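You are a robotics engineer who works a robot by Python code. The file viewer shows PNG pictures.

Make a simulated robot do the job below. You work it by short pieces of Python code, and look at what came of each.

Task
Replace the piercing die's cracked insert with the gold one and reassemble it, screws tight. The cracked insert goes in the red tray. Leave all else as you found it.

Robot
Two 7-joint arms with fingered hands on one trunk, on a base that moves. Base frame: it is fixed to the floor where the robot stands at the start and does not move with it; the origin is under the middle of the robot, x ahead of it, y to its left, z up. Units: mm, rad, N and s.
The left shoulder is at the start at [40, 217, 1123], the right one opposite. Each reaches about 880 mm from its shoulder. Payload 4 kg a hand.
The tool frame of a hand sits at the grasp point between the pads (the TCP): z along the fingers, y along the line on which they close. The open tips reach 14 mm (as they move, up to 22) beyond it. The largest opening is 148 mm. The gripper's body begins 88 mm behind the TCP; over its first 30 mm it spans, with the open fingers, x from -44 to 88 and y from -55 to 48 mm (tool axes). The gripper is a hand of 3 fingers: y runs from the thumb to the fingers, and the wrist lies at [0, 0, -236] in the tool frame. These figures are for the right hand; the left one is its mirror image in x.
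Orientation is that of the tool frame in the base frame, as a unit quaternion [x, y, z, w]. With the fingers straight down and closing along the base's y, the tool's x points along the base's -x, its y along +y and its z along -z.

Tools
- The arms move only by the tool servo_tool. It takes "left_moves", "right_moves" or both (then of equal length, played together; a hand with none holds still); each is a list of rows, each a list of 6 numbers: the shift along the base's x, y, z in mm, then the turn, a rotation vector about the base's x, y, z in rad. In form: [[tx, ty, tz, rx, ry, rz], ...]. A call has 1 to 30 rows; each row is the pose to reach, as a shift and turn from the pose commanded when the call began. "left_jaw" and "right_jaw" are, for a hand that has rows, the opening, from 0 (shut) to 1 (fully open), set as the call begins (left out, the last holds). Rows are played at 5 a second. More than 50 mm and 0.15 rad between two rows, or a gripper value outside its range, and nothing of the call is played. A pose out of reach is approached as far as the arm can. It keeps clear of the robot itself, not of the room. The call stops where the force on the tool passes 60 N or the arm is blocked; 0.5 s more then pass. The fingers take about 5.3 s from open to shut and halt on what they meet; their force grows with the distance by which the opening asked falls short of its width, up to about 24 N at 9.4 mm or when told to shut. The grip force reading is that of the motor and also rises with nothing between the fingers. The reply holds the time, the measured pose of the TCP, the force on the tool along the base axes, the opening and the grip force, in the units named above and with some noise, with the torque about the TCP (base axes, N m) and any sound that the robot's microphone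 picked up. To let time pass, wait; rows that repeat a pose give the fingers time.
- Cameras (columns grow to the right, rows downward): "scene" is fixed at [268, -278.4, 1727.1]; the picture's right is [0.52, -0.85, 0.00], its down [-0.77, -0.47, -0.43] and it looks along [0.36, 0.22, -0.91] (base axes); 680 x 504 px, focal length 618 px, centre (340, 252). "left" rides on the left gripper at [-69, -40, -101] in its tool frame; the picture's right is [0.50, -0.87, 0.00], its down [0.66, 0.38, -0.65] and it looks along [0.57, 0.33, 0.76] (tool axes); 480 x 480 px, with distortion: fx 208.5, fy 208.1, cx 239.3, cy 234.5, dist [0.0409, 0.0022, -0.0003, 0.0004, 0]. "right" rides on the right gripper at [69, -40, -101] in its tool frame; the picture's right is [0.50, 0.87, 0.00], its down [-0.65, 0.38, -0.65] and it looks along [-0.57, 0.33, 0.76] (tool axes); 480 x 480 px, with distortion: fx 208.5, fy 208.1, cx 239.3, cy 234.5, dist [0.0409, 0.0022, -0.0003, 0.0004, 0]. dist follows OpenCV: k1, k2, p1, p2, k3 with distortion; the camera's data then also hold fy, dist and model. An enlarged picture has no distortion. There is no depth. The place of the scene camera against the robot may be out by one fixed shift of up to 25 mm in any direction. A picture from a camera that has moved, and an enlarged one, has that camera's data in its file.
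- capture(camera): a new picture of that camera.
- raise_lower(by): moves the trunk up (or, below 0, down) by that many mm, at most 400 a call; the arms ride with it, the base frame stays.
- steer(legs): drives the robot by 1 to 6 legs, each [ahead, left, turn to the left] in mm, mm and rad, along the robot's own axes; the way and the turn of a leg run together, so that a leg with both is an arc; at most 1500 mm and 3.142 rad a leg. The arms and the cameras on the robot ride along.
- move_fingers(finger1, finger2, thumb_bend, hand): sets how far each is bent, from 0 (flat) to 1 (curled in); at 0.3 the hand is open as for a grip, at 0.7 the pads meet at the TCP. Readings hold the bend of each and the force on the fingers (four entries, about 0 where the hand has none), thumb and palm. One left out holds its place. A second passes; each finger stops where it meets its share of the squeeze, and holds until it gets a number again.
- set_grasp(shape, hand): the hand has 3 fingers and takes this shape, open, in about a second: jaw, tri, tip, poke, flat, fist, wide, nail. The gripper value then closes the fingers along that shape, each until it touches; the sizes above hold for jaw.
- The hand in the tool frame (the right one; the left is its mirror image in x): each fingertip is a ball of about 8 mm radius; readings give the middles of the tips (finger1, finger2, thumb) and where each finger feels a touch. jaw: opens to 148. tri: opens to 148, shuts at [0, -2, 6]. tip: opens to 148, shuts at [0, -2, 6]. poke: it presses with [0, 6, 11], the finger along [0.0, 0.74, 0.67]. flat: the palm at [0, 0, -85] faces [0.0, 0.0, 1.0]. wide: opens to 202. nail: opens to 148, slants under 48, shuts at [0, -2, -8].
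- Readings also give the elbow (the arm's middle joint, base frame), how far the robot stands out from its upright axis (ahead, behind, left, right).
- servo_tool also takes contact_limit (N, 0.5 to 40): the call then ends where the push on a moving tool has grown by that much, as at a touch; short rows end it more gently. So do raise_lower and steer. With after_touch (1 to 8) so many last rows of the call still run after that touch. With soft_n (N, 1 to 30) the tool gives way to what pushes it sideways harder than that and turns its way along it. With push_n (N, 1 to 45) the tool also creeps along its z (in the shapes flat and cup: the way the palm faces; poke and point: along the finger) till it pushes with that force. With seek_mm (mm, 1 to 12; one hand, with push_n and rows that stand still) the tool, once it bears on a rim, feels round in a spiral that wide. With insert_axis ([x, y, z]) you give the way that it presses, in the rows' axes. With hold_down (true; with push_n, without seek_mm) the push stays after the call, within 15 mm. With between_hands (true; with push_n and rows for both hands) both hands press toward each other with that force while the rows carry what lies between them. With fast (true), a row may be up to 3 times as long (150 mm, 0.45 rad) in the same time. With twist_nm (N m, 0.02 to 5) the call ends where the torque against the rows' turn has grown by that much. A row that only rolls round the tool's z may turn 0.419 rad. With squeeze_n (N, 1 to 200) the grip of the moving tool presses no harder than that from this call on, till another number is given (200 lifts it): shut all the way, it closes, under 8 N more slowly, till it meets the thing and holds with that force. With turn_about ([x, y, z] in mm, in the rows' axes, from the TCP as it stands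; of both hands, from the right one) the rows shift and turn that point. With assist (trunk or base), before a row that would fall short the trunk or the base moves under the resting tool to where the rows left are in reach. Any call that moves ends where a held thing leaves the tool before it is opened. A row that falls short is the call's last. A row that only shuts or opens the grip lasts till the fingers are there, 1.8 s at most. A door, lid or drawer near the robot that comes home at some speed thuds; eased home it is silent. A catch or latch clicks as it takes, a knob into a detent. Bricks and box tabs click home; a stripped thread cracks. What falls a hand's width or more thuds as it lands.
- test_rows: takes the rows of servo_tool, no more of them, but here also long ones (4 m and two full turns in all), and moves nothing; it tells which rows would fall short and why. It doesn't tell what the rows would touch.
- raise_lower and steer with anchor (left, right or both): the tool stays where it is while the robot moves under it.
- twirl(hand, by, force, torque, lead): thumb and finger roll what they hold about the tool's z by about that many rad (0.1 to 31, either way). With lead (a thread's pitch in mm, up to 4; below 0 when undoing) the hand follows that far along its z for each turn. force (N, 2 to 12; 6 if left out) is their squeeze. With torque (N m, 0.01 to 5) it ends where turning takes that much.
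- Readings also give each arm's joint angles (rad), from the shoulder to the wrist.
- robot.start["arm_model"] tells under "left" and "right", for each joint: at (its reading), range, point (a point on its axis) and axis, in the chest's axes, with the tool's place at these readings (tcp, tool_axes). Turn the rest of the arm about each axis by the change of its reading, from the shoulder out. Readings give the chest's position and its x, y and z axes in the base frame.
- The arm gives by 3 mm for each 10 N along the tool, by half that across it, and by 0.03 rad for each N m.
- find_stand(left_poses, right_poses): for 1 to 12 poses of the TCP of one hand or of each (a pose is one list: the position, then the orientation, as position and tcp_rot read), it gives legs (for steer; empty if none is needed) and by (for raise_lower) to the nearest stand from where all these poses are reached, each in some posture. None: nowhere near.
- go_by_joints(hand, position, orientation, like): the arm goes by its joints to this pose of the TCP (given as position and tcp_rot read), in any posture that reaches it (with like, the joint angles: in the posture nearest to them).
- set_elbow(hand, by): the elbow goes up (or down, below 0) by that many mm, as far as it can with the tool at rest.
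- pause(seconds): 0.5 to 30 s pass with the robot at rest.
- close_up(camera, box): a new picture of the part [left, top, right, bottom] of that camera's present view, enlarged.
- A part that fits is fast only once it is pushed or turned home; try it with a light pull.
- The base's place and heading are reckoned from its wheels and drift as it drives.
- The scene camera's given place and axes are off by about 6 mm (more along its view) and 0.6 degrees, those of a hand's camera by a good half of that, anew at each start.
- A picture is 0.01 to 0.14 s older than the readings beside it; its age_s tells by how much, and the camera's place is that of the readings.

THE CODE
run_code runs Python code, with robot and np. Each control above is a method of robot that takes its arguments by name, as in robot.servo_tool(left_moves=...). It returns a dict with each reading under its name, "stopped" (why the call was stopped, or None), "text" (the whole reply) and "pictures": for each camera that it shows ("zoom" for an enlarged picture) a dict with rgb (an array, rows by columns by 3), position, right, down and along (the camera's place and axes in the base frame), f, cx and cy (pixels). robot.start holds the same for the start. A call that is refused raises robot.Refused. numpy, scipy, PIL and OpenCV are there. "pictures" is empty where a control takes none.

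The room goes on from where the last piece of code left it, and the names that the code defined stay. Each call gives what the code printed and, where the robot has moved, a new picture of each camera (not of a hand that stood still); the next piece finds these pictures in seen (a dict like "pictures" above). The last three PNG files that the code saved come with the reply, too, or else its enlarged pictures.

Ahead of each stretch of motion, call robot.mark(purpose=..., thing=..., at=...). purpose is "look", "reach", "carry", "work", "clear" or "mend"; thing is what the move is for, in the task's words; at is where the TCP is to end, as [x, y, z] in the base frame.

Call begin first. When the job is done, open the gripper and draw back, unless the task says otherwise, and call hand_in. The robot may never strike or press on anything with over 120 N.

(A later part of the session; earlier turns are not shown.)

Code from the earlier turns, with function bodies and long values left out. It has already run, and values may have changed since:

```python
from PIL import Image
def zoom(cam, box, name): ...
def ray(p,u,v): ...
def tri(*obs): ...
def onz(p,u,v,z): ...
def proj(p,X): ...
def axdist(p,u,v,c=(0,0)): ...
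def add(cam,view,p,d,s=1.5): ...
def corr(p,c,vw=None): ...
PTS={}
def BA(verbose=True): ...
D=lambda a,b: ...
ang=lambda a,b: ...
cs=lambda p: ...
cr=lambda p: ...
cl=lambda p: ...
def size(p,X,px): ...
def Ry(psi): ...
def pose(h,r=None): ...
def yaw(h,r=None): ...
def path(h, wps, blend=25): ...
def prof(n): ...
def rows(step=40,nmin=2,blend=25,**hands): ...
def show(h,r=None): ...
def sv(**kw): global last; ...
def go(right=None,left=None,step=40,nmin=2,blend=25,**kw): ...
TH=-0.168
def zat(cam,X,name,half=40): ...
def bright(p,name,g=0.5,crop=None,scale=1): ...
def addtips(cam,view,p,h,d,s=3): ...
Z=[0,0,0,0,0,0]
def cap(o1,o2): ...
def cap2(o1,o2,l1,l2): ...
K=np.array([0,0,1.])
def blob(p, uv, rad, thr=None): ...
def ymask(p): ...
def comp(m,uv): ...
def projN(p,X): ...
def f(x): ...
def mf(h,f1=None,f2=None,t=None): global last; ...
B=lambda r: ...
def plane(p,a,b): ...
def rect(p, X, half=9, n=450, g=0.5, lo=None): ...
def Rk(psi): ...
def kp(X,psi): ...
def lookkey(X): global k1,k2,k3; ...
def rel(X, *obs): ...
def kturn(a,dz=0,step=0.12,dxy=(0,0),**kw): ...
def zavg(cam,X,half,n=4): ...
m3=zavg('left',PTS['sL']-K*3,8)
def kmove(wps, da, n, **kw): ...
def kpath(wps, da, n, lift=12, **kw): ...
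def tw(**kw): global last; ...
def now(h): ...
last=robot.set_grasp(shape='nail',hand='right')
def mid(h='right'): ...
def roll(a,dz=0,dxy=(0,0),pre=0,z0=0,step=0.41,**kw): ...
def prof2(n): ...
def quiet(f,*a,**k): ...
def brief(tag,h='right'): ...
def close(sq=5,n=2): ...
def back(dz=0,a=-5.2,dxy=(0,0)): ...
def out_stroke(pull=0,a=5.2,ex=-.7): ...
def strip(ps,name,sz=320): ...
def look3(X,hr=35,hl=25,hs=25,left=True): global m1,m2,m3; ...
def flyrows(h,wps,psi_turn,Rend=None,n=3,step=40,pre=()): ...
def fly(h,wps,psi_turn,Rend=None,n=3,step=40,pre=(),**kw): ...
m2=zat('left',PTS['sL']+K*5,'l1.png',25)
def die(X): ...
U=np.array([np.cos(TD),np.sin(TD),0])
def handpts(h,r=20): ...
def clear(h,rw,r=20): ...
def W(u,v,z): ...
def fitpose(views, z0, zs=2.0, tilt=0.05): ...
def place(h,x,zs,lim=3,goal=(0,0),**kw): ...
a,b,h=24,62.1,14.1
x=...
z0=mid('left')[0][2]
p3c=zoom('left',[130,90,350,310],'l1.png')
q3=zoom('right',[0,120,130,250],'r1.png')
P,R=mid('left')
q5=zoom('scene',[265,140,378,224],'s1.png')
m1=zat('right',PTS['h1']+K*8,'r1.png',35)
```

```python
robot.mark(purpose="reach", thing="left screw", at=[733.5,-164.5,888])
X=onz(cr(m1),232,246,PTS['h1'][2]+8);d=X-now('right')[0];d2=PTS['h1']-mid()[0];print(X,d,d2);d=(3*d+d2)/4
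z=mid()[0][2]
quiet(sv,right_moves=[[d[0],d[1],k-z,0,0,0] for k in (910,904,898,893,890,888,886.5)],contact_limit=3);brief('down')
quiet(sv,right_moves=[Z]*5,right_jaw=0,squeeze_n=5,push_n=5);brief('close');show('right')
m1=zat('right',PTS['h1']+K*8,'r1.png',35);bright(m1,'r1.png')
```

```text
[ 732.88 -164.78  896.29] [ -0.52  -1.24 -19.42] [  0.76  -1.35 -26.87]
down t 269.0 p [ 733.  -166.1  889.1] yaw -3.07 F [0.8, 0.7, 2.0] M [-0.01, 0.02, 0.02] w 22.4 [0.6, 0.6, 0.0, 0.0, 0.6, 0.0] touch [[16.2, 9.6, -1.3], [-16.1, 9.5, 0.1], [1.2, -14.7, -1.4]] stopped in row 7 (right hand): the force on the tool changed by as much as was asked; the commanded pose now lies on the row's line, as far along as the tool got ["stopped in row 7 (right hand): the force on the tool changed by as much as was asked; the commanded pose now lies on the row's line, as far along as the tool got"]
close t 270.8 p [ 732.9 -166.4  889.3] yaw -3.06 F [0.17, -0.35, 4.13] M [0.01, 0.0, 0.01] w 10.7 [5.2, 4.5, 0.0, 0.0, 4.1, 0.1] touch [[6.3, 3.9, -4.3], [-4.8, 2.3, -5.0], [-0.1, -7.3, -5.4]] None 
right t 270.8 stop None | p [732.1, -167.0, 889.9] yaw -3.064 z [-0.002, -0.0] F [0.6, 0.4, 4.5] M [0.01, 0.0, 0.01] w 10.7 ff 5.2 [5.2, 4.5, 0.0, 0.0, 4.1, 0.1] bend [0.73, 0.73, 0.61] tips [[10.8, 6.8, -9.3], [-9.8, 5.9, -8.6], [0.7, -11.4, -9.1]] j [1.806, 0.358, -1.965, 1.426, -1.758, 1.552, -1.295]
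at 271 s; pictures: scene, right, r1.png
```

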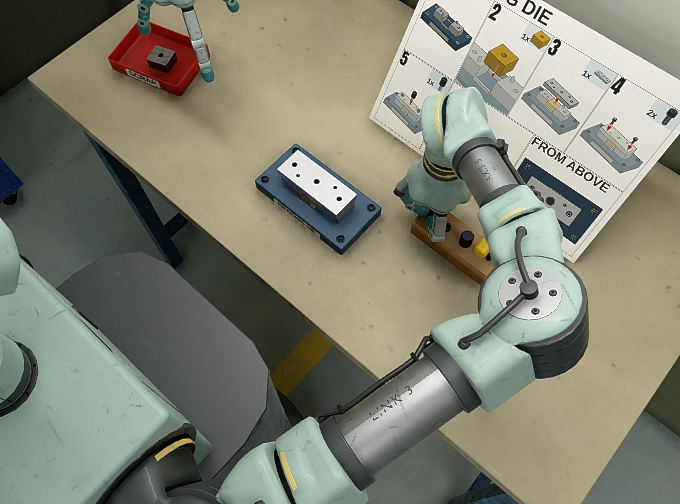

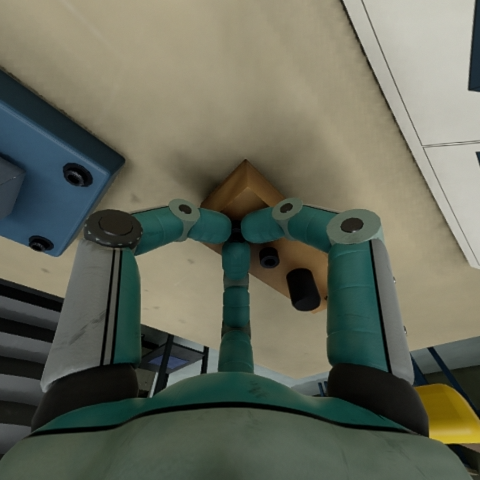

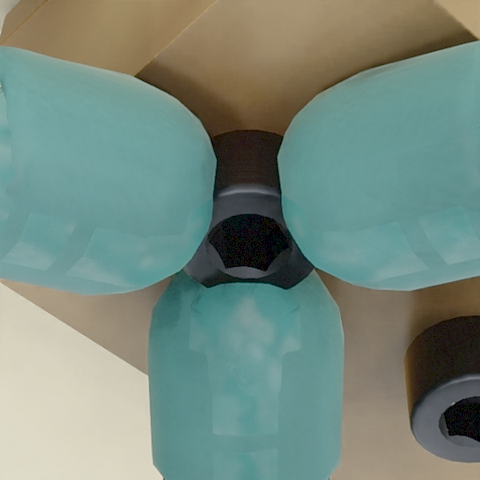

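```python
robot.mark(purpose="carry", thing="left screw", at=[690.5,58,917])
quiet(sv,right_moves=[[0,0,z,0,0,0] for z in(3,8,15,23,31)]);brief('lift');show('right')
mh=zoom('right',[200,190,270,260],'r1.png');bright(mh,'r1.png')
look3(PTS['h1']+K*15,left=False);bright(mh,'r1.png')
```

```text
lift t 272.3 p [ 732.2 -164.5  917.8] yaw -3.06 F [0.0, 1.2, 0.0] M [-0.01, 0.02, -0.04] w 10.0 [3.5, 3.4, 0.1, 0.0, 3.2, 0.0] touch [[6.0, 2.7, -7.3], [-5.0, 2.7, -7.8], [-0.3, -5.9, -7.3]] None 
right t 272.3 stop None | p [732.2, -165.0, 918.1] yaw -3.064 z [-0.004, -0.002] F [0.0, 1.2, 0.0] M [-0.01, 0.02, -0.04] w 10.0 ff 4.4 [3.5, 3.4, 0.1, 0.0, 3.2, 0.0] bend [0.73, 0.73, 0.61] tips [[10.8, 6.8, -9.3], [-9.8, 5.9, -8.6], [0.7, -11.4, -9.1]] j [1.857, 0.358, -1.958, 1.421, -1.733, 1.599, -1.326]
at 272 s; pictures: scene, right, s1.png, r1.png
```

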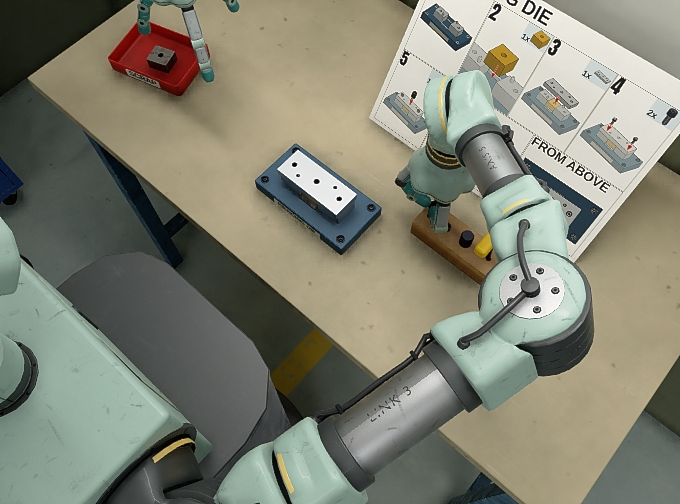

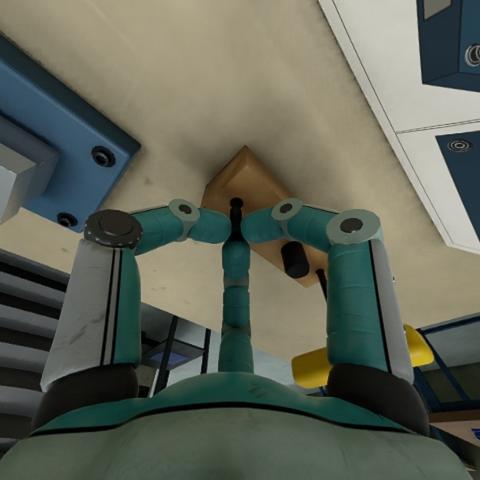

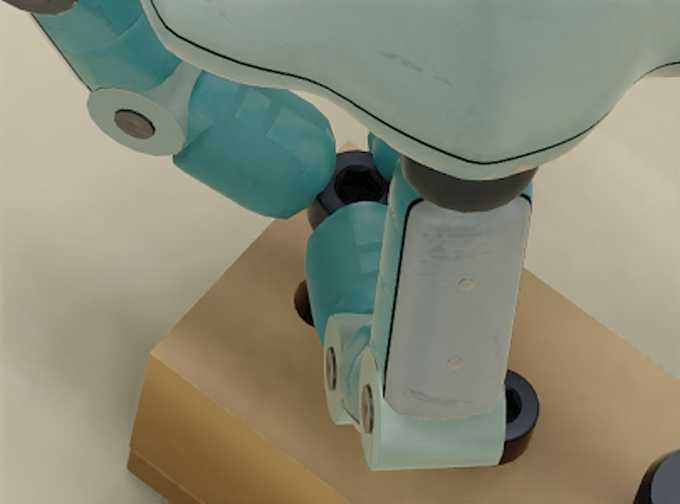

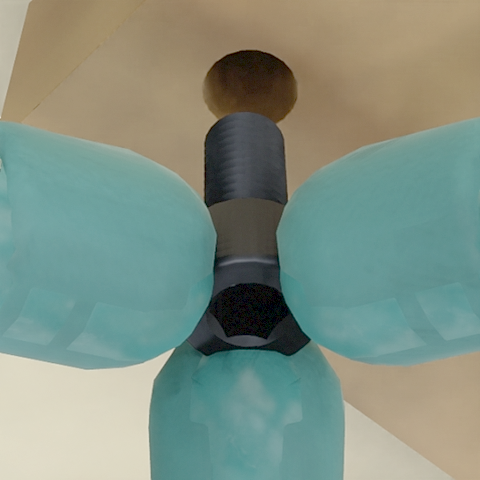

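```python
HL=W(-0.3,47.1,911.7);HR=W(-0.4,-47.3,911.7)
P,R=mid();ps=4.1;tg=HL+K*27
fly('right',[P+[0,20,50],tg+[5,-25,35],tg],ps-(yaw('right')%(2*np.pi)),Ry(ps),n=10);show('right')
look3(HL+K*15)
```

```text
fly t 274.6 p [690.6  59.  938.6] yaw -2.19 F [0.3, 0.1, -0.5] M [-0.03, 0.01, 0.0] w 9.1 [3.1, 3.2, 0.0, 0.0, 3.7, 0.0] touch [[6.5, 3.6, -5.5], [-5.1, 2.9, -7.2], [0.2, -7.2, -6.8]] None 
right t 274.6 stop None | p [690.4, 58.4, 938.2] yaw -2.187 z [-0.003, 0.001] F [0.3, 0.1, -0.5] M [-0.03, 0.01, 0.0] w 9.1 ff 4.6 [3.1, 3.2, 0.0, 0.0, 3.7, 0.0] bend [0.73, 0.73, 0.61] tips [[10.8, 6.8, -9.3], [-9.4, 5.1, -9.5], [0.3, -10.8, -8.4]] j [1.887, -0.08, -1.859, 1.347, -1.669, 1.613, -1.845]
at 275 s; pictures: scene, right, r1.png, l1.png, s1.png
```

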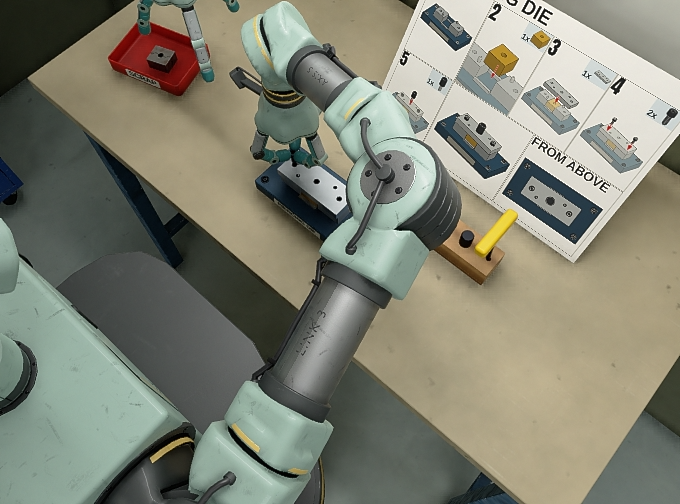

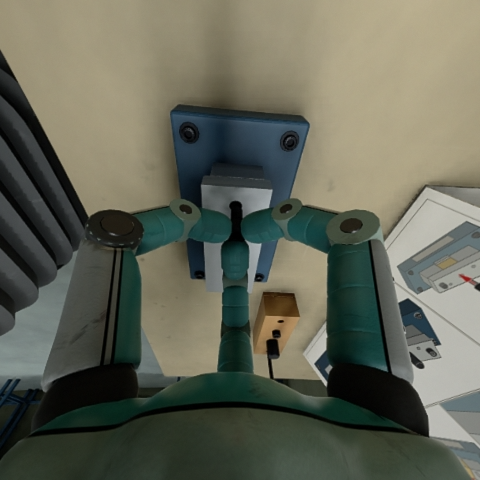

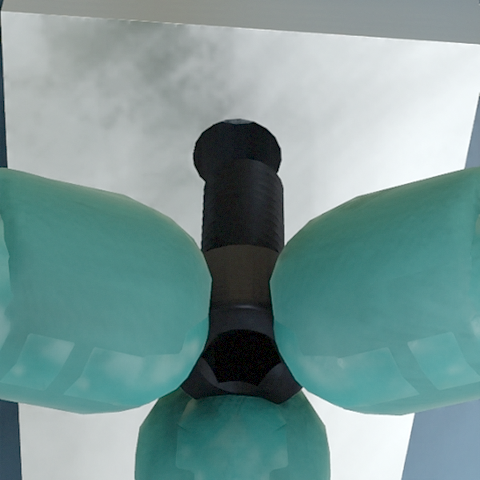

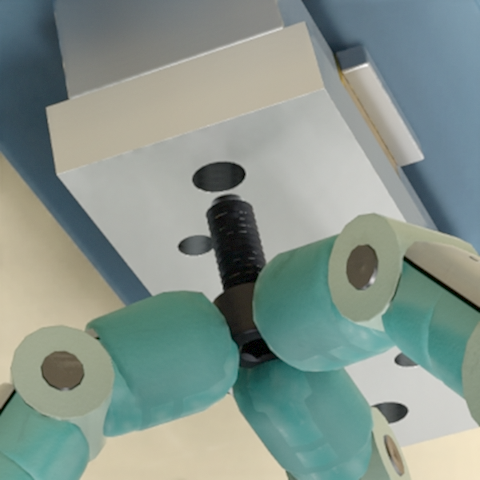

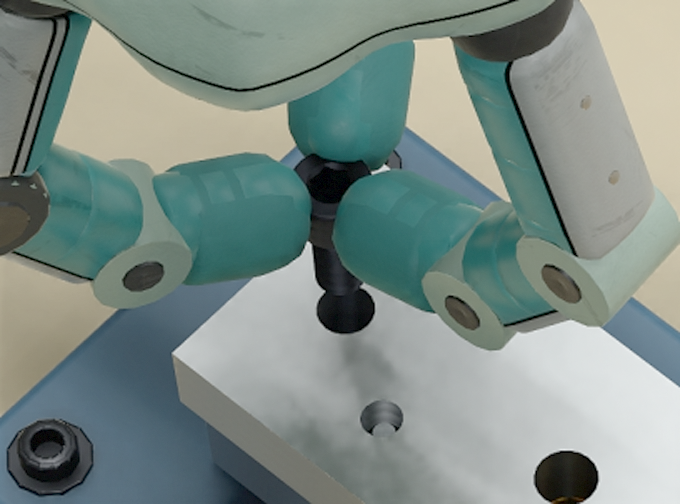

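```python
dt=rel(HL,(cr(m1),(237,156),(243,192)),(cl(m2),(219,176),(229,212)),(cs(m3),(346,311),(340,276)))
dh=rel(HL,(cr(m1),(237,156),(242,362)),(cl(m2),(219,176),(262,352)),(cs(m3),(346,311),(329,183)))
assert np.linalg.norm(dt[:2])<2
z0=mid()[0][2]
quiet(sv,right_moves=[[-dt[0],-dt[1],-k,0,0,0] for k in (3,8,13,17.5,20,21.5)],contact_limit=1.8);brief('in');print(dt[2]+mid()[0][2]-z0)
look3(HL+K*10)
```

```text
rel [0.76 0.98 8.13] res [-0.  -0.3  0.4  0.4 -0.1  0.2]
rel [ 0.76  0.85 33.97] res [-0.1 -0.1  0.1  0.1  0.1 -0. ]
in t 276.5 p [690.1  57.4 918.5] yaw -2.19 F [0.0, 0.9, 1.1] M [-0.04, -0.03, 0.0] w 9.0 [4.2, 3.2, 0.0, 0.0, 4.2, 0.0] touch [[6.5, 2.7, -5.0], [-5.2, 1.6, -6.2], [0.4, -6.1, -6.7]] stopped in row 6 (right hand): the force on the tool changed by as much as was asked; the commanded pose now lies on the row's line, as far along as the tool got ["stopped in row 6 (right hand): the force on the tool changed by as much as was asked; the commanded pose now lies on the row's line, as far along as the tool got"]
-12.00758626848949
at 277 s; pictures: scene, right, r1.png, l1.png, s1.png
```

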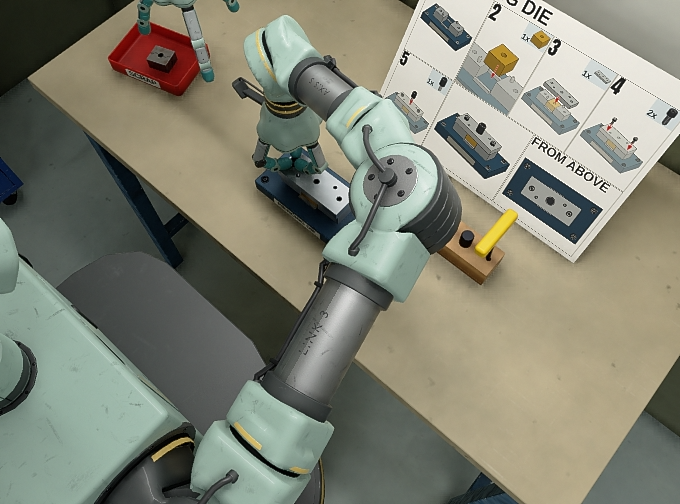

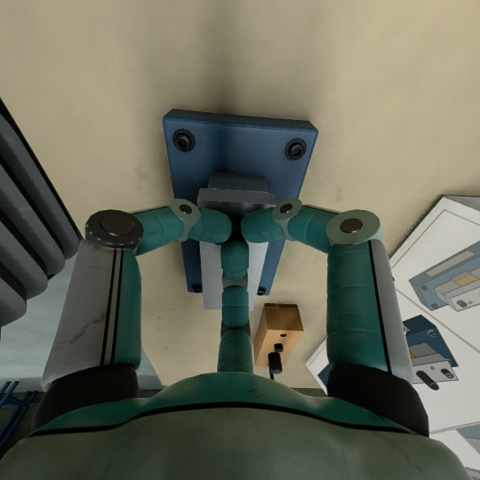

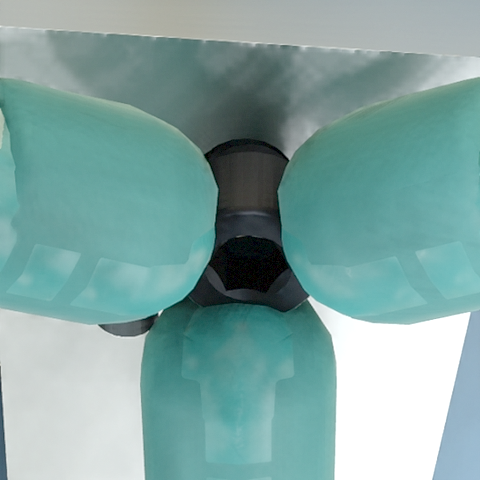

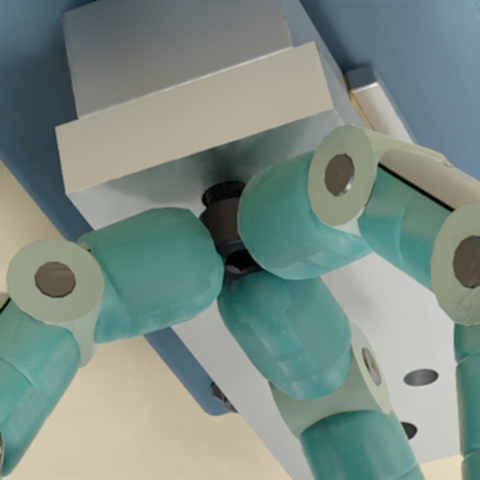

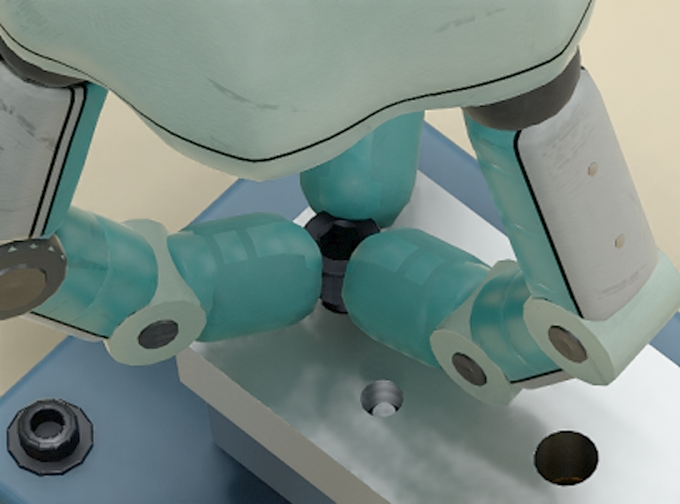

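```python
robot.mark(purpose="work", thing="screw in the left screw", at=[690.5,58,913])
def in_stroke(a=5.2,push=0.6,lead=True,tw=0.12,dxy=(0,0)):
    n=int(np.ceil(a/0.4))+1;rw=[[dxy[0]*f,dxy[1]*f,-push*min(1,f*6)-lead*1.25*a/6.283*f,0,0,-a*f] for f in prof2(n)]
    quiet(sv,right_moves=rw,twist_nm=tw);brief('turn')
m2a=m2
in_stroke(4.6,push=1.0)
look3(HL+K*10)
print([proj(cl(m2),HL+K*z) for z in (0,8,13)])
```

```text
turn t 279.6 p [690.1  56.3 917.2] yaw -0.50 F [0.3, 0.7, 1.5] M [0.02, -0.03, -0.01] w 9.4 [4.8, 4.3, 0.0, 0.0, 3.8, 0.0] touch [[5.7, 3.9, -5.6], [-5.0, 3.2, -6.5], [0.1, -6.1, -6.2]] None 
[array([228.35, 187.78]), array([237.61, 227.7 ]), array([243.57, 253.37])]
at 280 s; pictures: scene, right, r1.png, l1.png, s1.png
```

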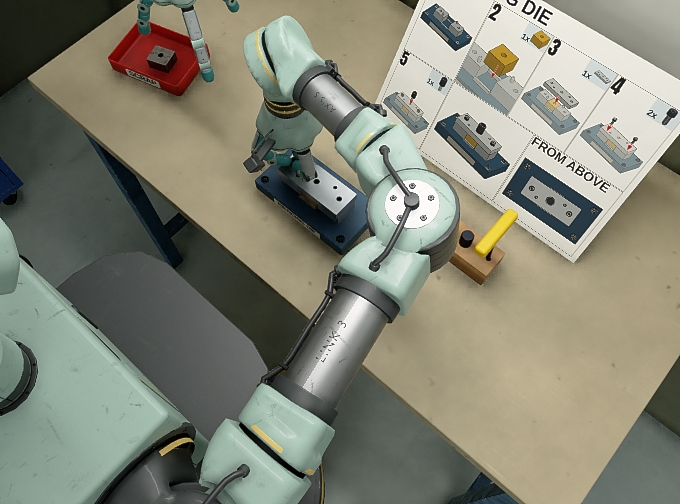

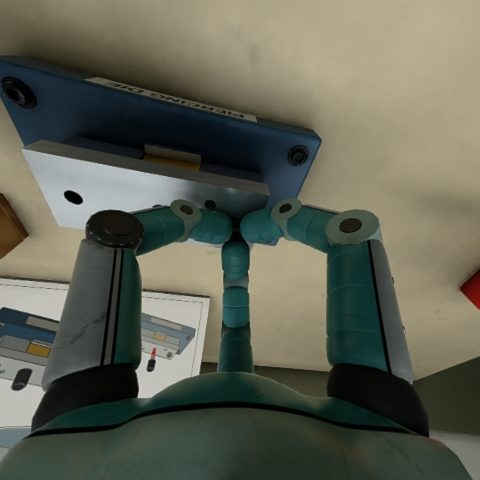

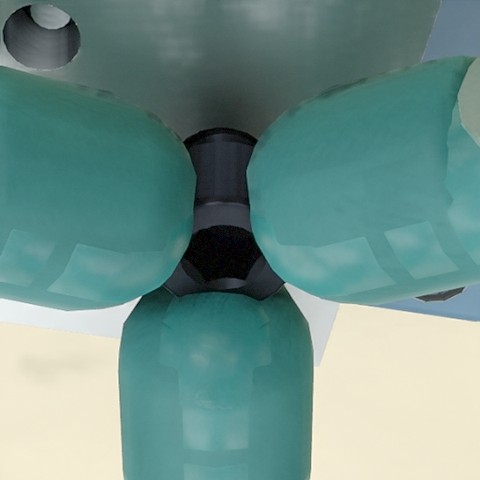

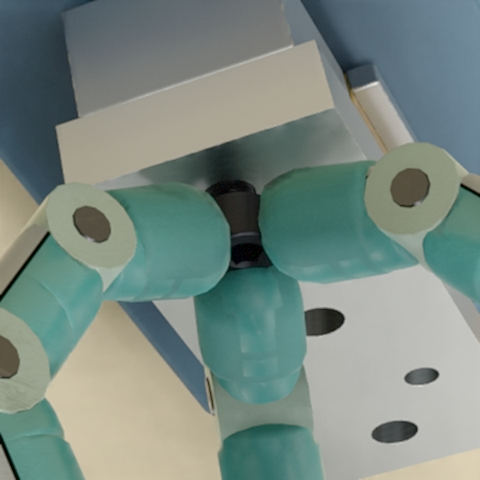

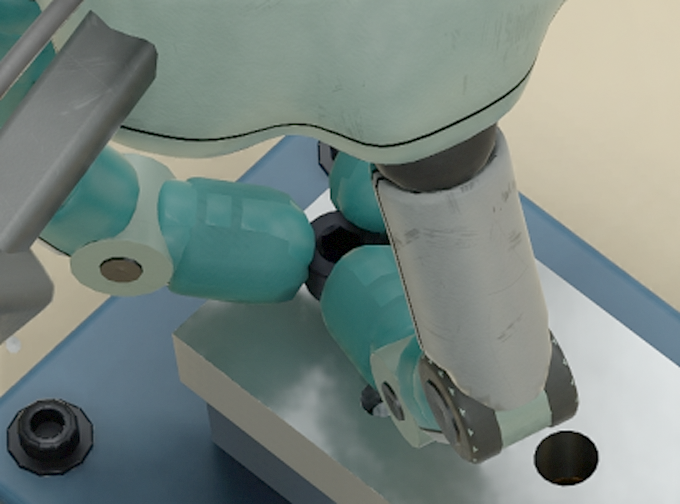

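```python
def headz(H,name='l1.png'):
    p=zavg('left',H+K*8,20,2);Image.fromarray((np.clip(p['rgb']/220,0,1)**.6*255).astype(np.uint8)).save(name);p['rgb']=p['rgb'].astype(np.uint8);return p
pp=[headz(HL)]
back(-2.4,a=5.2,dxy=(.2,1.0));close(6);assert last['right_gripper_width']>7.5
in_stroke(push=0.2);pp.append(headz(HL));assert not last['stopped']
back(0.7,a=5.2);close(6);assert last['right_gripper_width']>7.5
in_stroke(push=0.0);pp.append(headz(HL))
strip(pp,'l1.png',480)
```

```text
back t 283.7 p [690.6  56.8 912.9] yaw -1.58 F [0.0, 0.5, -0.3] M [-0.03, 0.02, 0.01] w 21.1 [0.0, 0.0, 0.0, 0.0, 0.1, 0.0] touch None None 
close t 285.0 p [690.4  57.  912.8] yaw -1.59 F [0.24, -0.04, 0.23] M [-0.01, -0.02, -0.01] w 11.2 [4.6, 3.5, 0.0, 0.1, 2.8, 0.0] touch [[6.1, 2.5, -7.4], [-4.8, 2.6, -8.0], [0.4, -6.8, -7.0]] None 
turn t 288.4 p [690.6  59.  912.3] yaw -0.50 F [0.6, 0.7, 0.8] M [0.0, -0.01, -0.01] w 10.5 [2.8, 3.7, 0.0, 0.1, 2.1, 0.0] touch [[4.9, 3.1, -7.1], [-6.3, 3.2, -7.0], [-0.2, -7.1, -7.8]] None 
back t 292.8 p [690.3  57.6 913.8] yaw -1.58 F [-0.5, 0.2, -0.1] M [-0.02, 0.0, -0.01] w 21.5 [0.0, 0.1, 0.0, 0.1, 0.0, 0.0] touch None None 
close t 294.1 p [690.4  57.7 913.8] yaw -1.58 F [0.11, 0.18, 0.25] M [-0.01, -0.02, -0.01] w 9.7 [4.6, 4.0, 0.0, 0.0, 4.4, 0.0] touch [[5.0, 3.2, -6.9], [-5.6, 3.4, -8.2], [0.5, -6.6, -8.0]] None 
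turn t 297.4 p [690.4  56.9 912.4] yaw -0.50 F [1.7, 1.1, 0.3] M [-0.03, 0.0, 0.01] w 9.7 [3.8, 4.1, 0.0, 0.0, 3.2, 0.0] touch [[5.0, 3.6, -7.0], [-5.2, 3.2, -7.4], [1.0, -6.2, -8.1]] None
at 297 s; pictures: scene, right, l1.png
```

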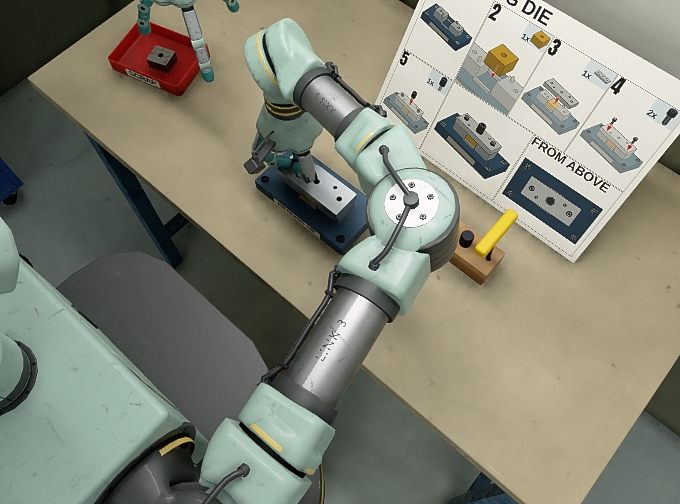

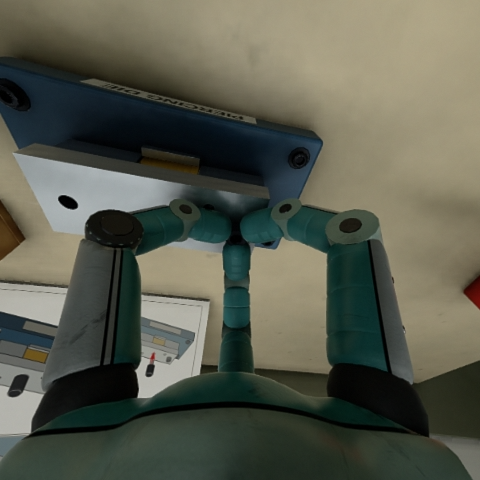

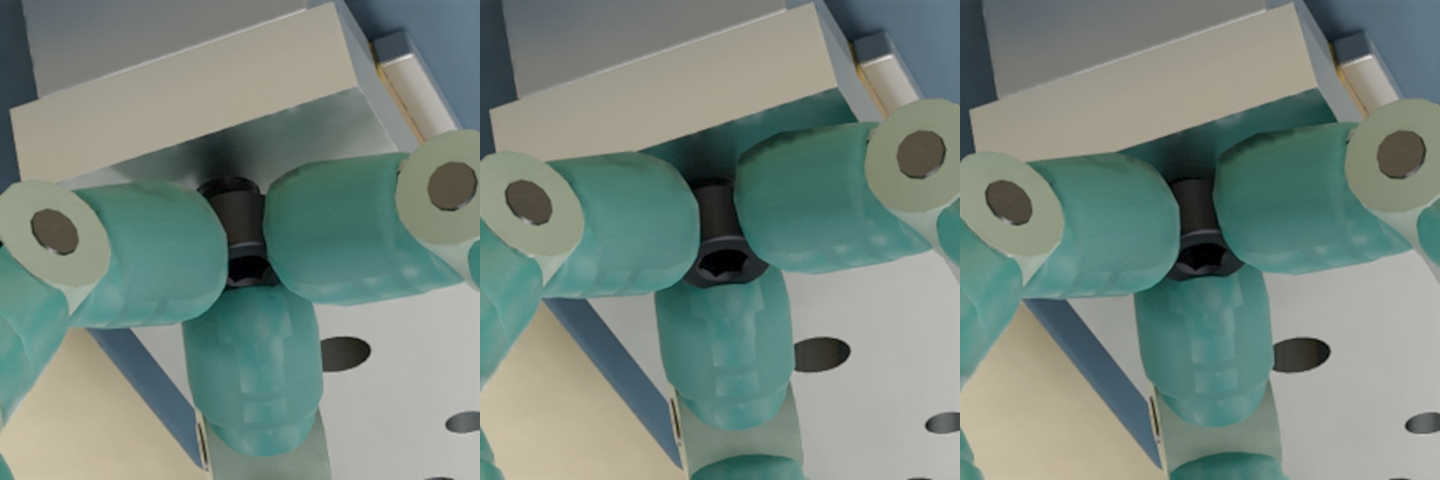

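```python
pp=[]
back(0.9,a=5.2,dxy=(.1,.2));close(6);assert last['right_gripper_width']>7.5
in_stroke(push=0.0,dxy=(.4,.3));pp.append(headz(HL))
if not last['stopped']:
    back(0.3,a=5.2,dxy=(-.3,-.2));close(5);assert last['right_gripper_width']>7.5
    in_stroke(push=-0.5,dxy=(.3,.2),tw=0.1);pp.append(headz(HL))
strip(pp,'l1.png',480)
print(proj(cl(pp[-1]),HL+K*8),proj(cl(pp[-1]),W(-.35,-.1,911.7)))
```

```text
back t 301.6 p [689.8  57.9 912.7] yaw -1.58 F [0.7, -0.8, 0.8] M [0.03, -0.01, 0.03] w 20.3 [0.0, 0.5, 0.1, 0.1, 0.0, 0.1] touch [None, [-14.7, 9.0, 0.2], None] None 
close t 303.0 p [690.2  58.5 912.8] yaw -1.58 F [0.17, -0.04, 0.58] M [-0.02, 0.0, 0.02] w 9.4 [4.6, 4.8, 0.1, 0.0, 3.6, 0.0] touch [[4.8, 3.9, -7.3], [-6.5, 3.0, -7.1], [0.4, -6.3, -7.7]] None 
turn t 306.3 p [690.2  57.8 912.7] yaw -0.50 F [1.5, 0.8, 0.4] M [-0.01, 0.0, -0.01] w 9.6 [4.7, 5.5, 0.0, 0.0, 4.4, 0.0] touch [[5.6, 3.0, -6.9], [-6.0, 2.0, -5.7], [1.6, -7.2, -6.9]] None 
back t 310.5 p [690.3  58.8 912.8] yaw -1.58 F [-0.1, -1.4, 1.9] M [-0.01, -0.03, 0.0] w 20.9 [0.1, 0.8, 0.0, 0.1, 0.3, 0.0] touch [None, [-14.9, 8.9, -0.3], [-0.7, -17.8, -0.6]] None 
close t 311.9 p [690.2  58.7 912.8] yaw -1.58 F [0.21, -0.01, 1.05] M [0.03, 0.02, 0.01] w 9.7 [2.9, 3.7, 0.0, 0.1, 2.7, 0.0] touch [[4.4, 2.8, -7.7], [-6.3, 2.9, -7.2], [0.7, -6.7, -7.7]] None 
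turn t 315.3 p [690.   57.5 912.7] yaw -0.50 F [-2.2, -1.2, 2.0] M [0.01, 0.02, 0.06] w 9.2 [6.0, 3.5, 0.1, 0.1, 4.2, 0.1] touch [[6.7, 5.5, -6.4], [-6.4, 3.1, -7.6], [2.1, -7.0, -8.1]] None 
[237.51 235.01] [336.51 345.03]
at 315 s; pictures: scene, l1.png
```

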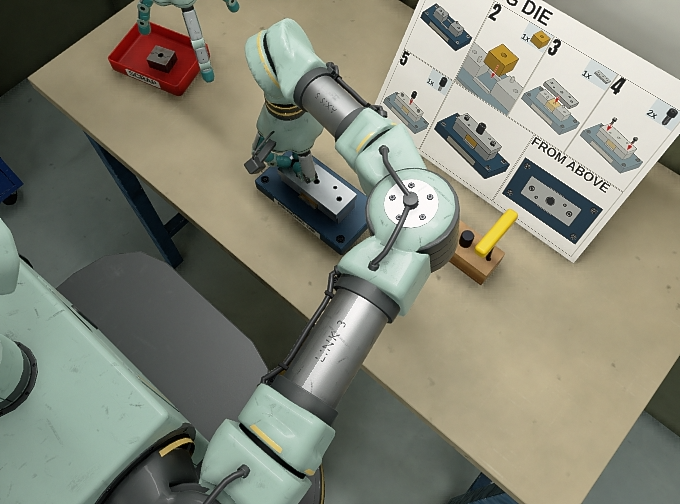

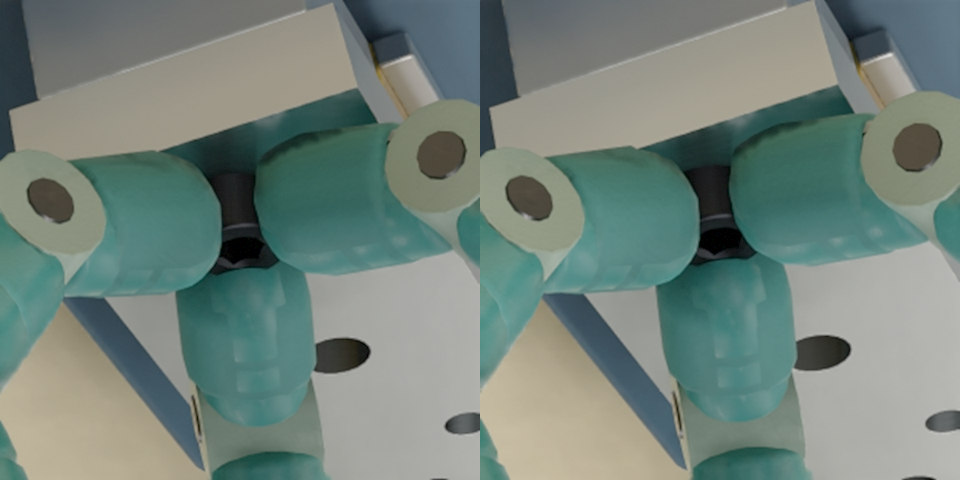

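```python
robot.mark(purpose="clear", thing="left screw", at=[690,56,940])
quiet(sv,right_moves=[Z,[0,0,.7,0,0,0],[0,0,5,0,0,0],[0,0,15,0,0,0.03],[0,-1,27,0,0,.12]],right_jaw=0.15);brief('up')
hxL=zavg('right',HL+K*8,16,4);hxL2=zavg('scene',HL+K*8,10,4)
robot.mark(purpose="reach", thing="right screw", at=[728,-197,888])
P,R=mid();ps=TH+np.pi;tg=np.r_[PTS['h2'][:2]+[0,.8],920]
rr=flyrows('right',[P+[0,-20,35],tg+[0,30,65],tg],ps-yaw('right'),Ry(ps));c=clear('right',rr);print(len(rr),c)
quiet(sv,right_moves=rr);brief('fly')
m1=zat('right',PTS['h2']+K*8,'r1.png',35);bright(m1,'r1.png')
Image.fromarray(np.hstack([rect(cr(hxL),HL+K*8,lo=70,g=.6),rect(cs(hxL2),HL+K*8,lo=70,g=.6)])).save('hex.png')
```

```text
up t 317.6 p [690.   56.9 939.5] yaw -0.38 F [-0.4, -0.1, -1.0] M [-0.02, -0.01, 0.02] w 22.1 [0.1, 0.0, 0.0, 0.1, 0.0, 0.2] touch None None 
26 [226. 222. 216. 209. 203. 196. 189. 182. 176. 165. 154. 146. 135. 117. 101.  85.  71.  59.  48.  40.  33.  24.  17.  11.   9.   8.]
fly t 323.4 p [ 728.7 -197.   920.8] yaw 2.97 F [0.2, 1.0, 0.3] M [0.02, 0.01, 0.03] w 22.1 [0.0, 0.0, 0.1, 0.0, 0.1, 0.0] touch None None
at 323 s; pictures: scene, right, r1.png, hex.png
```

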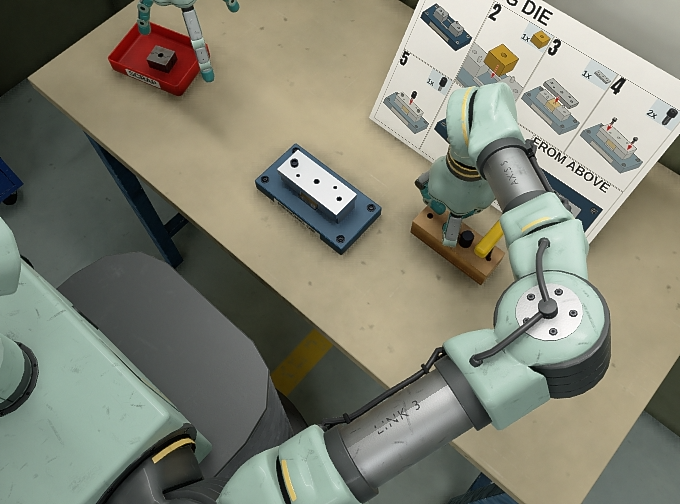

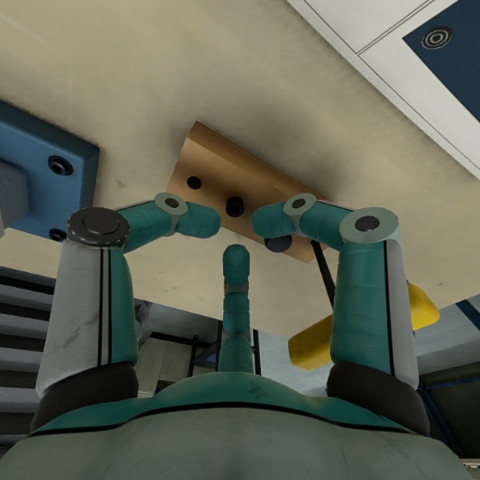

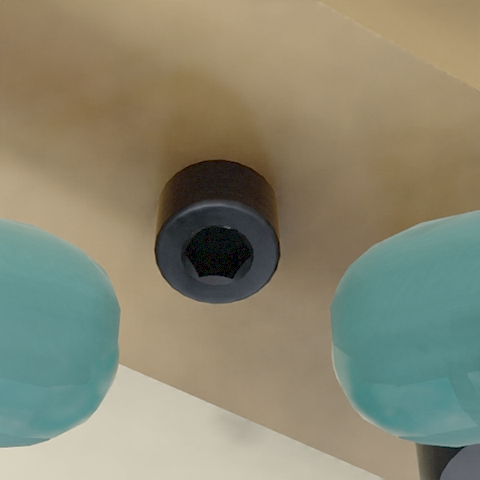

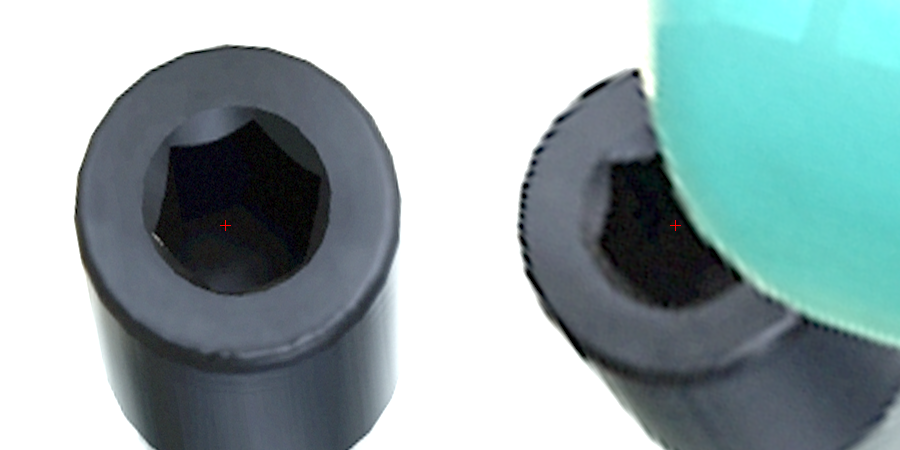

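```python
X=onz(cr(m1),217.5,252,PTS['h2'][2]+8);d=X-now('right')[0];d2=PTS['h2']+[0,.8,0]-mid()[0];print(X,d,d2);d=(3*d+d2)/4
z=mid()[0][2]
quiet(sv,right_moves=[[d[0],d[1],k-z,0,0,0] for k in (915,909,903,898,893,890,888,886.5)],contact_limit=3);brief('down')
assert mid()[0][2]<891.5
quiet(sv,right_moves=[Z]*6,right_jaw=0,squeeze_n=5,push_n=7);brief('close');show('right')
assert last['right_gripper_width']>8
robot.mark(purpose="carry", thing="right screw", at=[674.5,-34.7,917])
quiet(sv,right_moves=[[0,0,z,0,0,0] for z in(3,8,16,25,35)]);brief('lift');show('right')
mh2=zoom('right',[200,190,270,260],'r1.png');bright(mh2,'r1.png')
```

```text
[ 725.59 -196.24  896.33] [ -3.71   0.19 -25.13] [ -0.84   0.15 -32.45]
down t 325.7 p [ 726.9 -197.   889.6] yaw 2.97 F [-1.0, 0.3, 0.8] M [0.02, 0.0, -0.01] w 22.3 [0.2, 0.3, 0.0, 0.1, 0.5, 0.0] touch [None, [-16.1, 8.2, -0.2], [-0.3, -18.9, 0.3]] stopped in row 8 (right hand): the force on the tool changed by as much as was asked; the commanded pose now lies on the row's line, as far along as the tool got ["stopped in row 8 (right hand): the force on the tool changed by as much as was asked; the commanded pose now lies on the row's line, as far along as the tool got"]
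close t 327.6 p [ 725.5 -197.3  888.5] yaw 2.97 F [0.06, -0.41, 6.28] M [0.0, 0.0, -0.01] w 10.7 [6.5, 5.2, 0.0, 0.0, 5.3, 0.0] touch [[7.0, 3.9, -3.8], [-5.6, 2.9, -5.4], [-0.2, -8.5, -5.1]] None 
right t 327.6 stop None | p [725.1, -197.5, 888.2] yaw 2.973 z [-0.002, -0.004] F [0.5, -0.8, 7.2] M [0.0, 0.0, -0.01] w 10.7 ff 5.0 [6.5, 5.2, 0.0, 0.0, 5.3, 0.0] bend [0.73, 0.73, 0.61] tips [[10.3, 6.0, -9.3], [-9.7, 4.6, -8.9], [-0.3, -13.1, -9.2]] j [1.815, 0.426, -1.979, 1.456, -1.766, 1.553, -1.089]
lift t 329.1 p [ 725.9 -197.1  920.8] yaw 2.97 F [-0.3, 0.1, 0.2] M [0.01, 0.02, 0.0] w 9.8 [3.3, 3.0, 0.0, 0.0, 2.9, 0.0] touch [[5.0, 1.6, -5.7], [-5.5, 2.6, -6.9], [0.3, -6.8, -7.4]] None 
right t 329.1 stop None | p [725.1, -197.1, 920.7] yaw 2.969 z [-0.006, -0.005] F [-0.3, 0.1, 0.2] M [0.01, 0.02, 0.0] w 9.8 ff 5.2 [3.3, 3.0, 0.0, 0.0, 2.9, 0.0] bend [0.73, 0.73, 0.61] tips [[10.3, 6.0, -9.3], [-9.7, 4.6, -8.9], [-0.3, -13.1, -9.2]] j [1.873, 0.426, -1.972, 1.45, -1.738, 1.611, -1.126]
at 329 s; pictures: scene, right, r1.png
```

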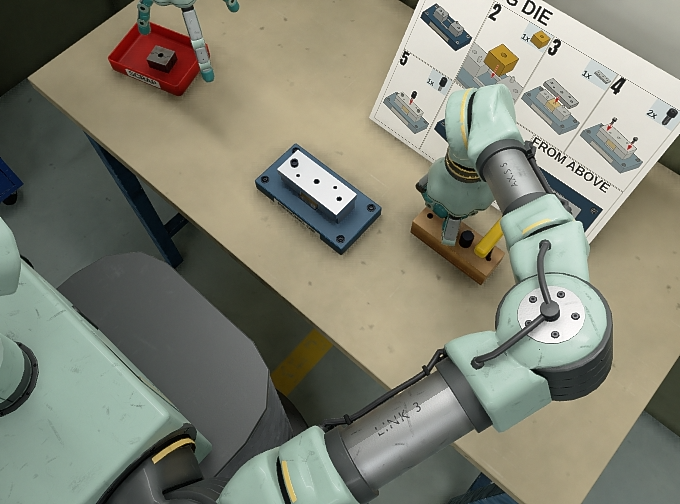

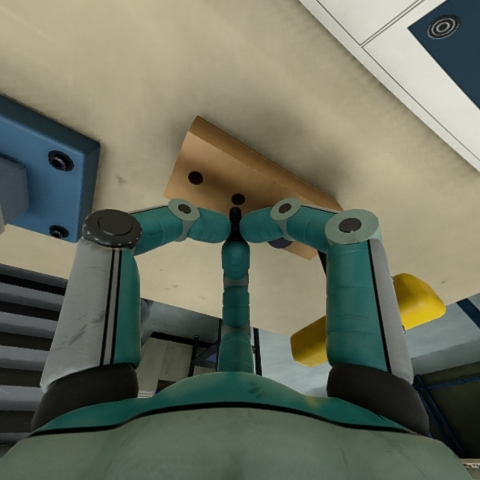

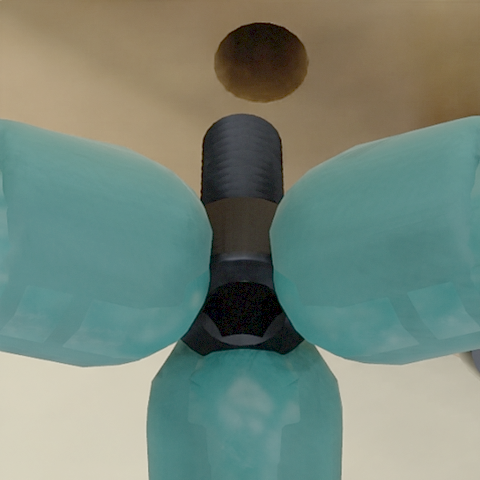

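```python
P,R=mid();ps=4.1;tg=HR+K*27+[-.5,-.5,0]
fly('right',[P+[0,20,50],tg+[5,-20,32],tg],ps-(yaw('right')%(2*np.pi)),Ry(ps),n=9);show('right')
look3(HR+K*15)
```

```text
fly t 331.5 p [673.2 -33.6 939.2] yaw -2.18 F [0.2, -0.2, -0.7] M [0.01, -0.03, 0.01] w 9.7 [3.0, 3.2, 0.0, 0.1, 3.5, 0.1] touch [[4.9, 2.6, -6.5], [-4.3, 1.9, -5.3], [-0.1, -6.5, -7.4]] None 
right t 331.5 stop None | p [673.2, -34.0, 939.6] yaw -2.178 z [-0.005, 0.006] F [0.2, -0.2, -0.7] M [0.01, -0.03, 0.01] w 9.7 ff 5.6 [3.0, 3.2, 0.0, 0.1, 3.5, 0.1] bend [0.73, 0.73, 0.61] tips [[10.3, 6.3, -9.1], [-9.7, 4.6, -8.9], [-0.3, -13.1, -9.2]] j [1.913, 0.169, -1.883, 1.602, -1.691, 1.571, -1.84]
at 331 s; pictures: scene, right, r1.png, l1.png, s1.png
```

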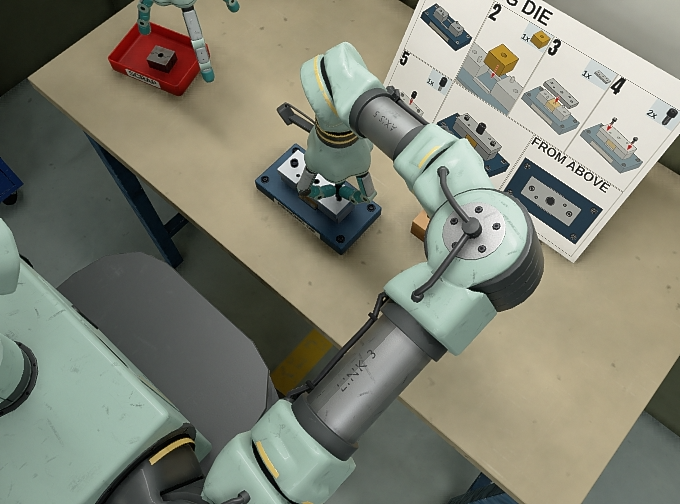

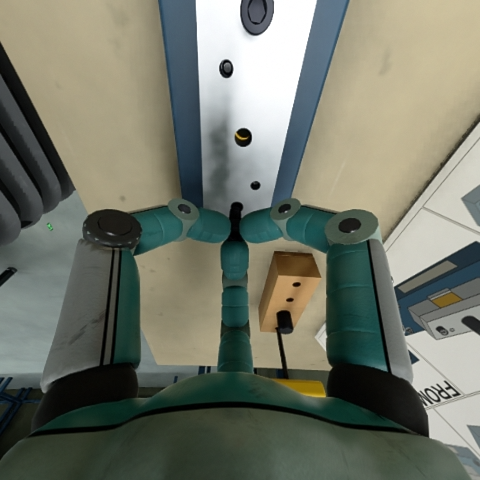

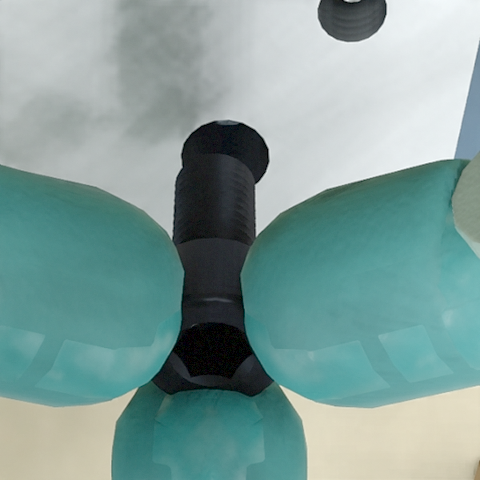

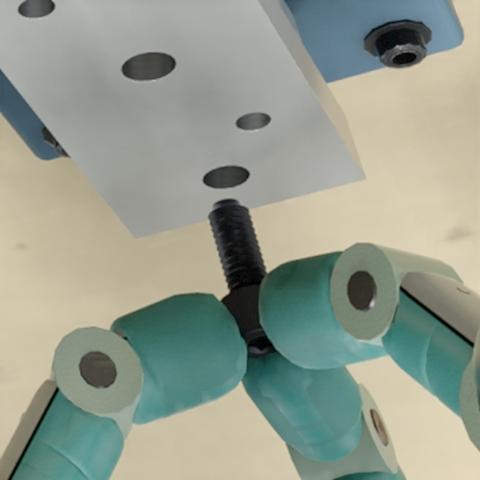

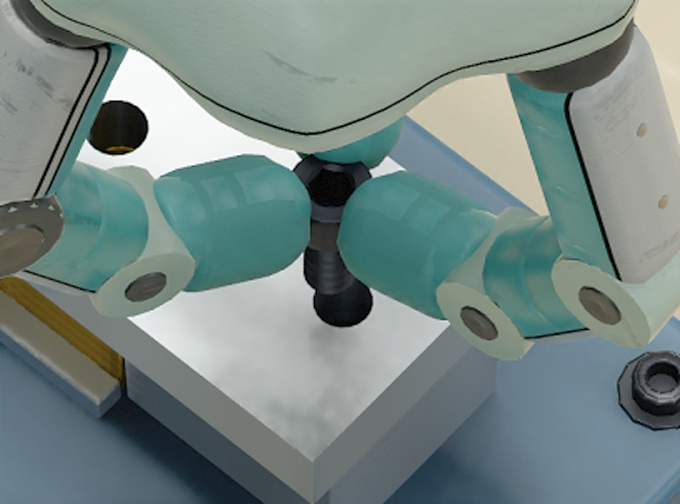

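```python
hxL3=zoom('right',[230,0,285,55],'r2.png');bright(hxL3,'r2.png')
dt=rel(HR,(cr(m1),(225,157),(215,187)),(cl(m2),(226,177),(230,216)),(cs(m3),(343,302),(330,273)))
assert np.linalg.norm(dt[:2])<3
z0=mid()[0][2]
quiet(sv,right_moves=[[-dt[0],-dt[1],-dt[2]-k,0,0,0] for k in (-6.5,-3,1,5.5,9.5,12,13.5)],contact_limit=1.8);brief('in');dep=dt[2]+mid()[0][2]-z0;print(dep)
pp=[headz(HR)]
if dep<-10:
    robot.mark(purpose="work", thing="screw in the right screw", at=[674.5,-34.7,913])
    in_stroke(4.6,push=1.0);pp.append(headz(HR))
strip(pp,'l1.png',480)
```

```text
rel [-0.78  1.89  8.42] res [ 0.3  0.8 -1.  -1.  -0.3 -0.4]
in t 333.6 p [673.9 -36.7 917.9] yaw -2.18 F [1.8, 1.2, 0.3] M [-0.02, 0.02, 0.03] w 9.5 [3.9, 2.4, 0.0, 0.0, 3.1, 0.0] touch [[5.8, 2.5, -5.0], [-4.6, 2.3, -7.6], [-0.4, -7.4, -8.3]] stopped in row 7 (right hand): the force on the tool changed by as much as was asked; the commanded pose now lies on the row's line, as far along as the tool got ["stopped in row 7 (right hand): the force on the tool changed by as much as was asked; the commanded pose now lies on the row's line, as far along as the tool got"]
-12.870363214173949
turn t 336.6 p [674.2 -35.7 916.7] yaw -0.50 F [0.6, 2.5, 2.1] M [-0.02, -0.02, 0.01] w 9.9 [4.9, 4.5, 0.0, 0.0, 3.1, 0.0] touch [[6.1, 2.5, -5.2], [-5.2, 2.7, -6.0], [0.0, -6.0, -7.1]] None
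at 337 s; pictures: scene, right, r2.png, l1.png
```

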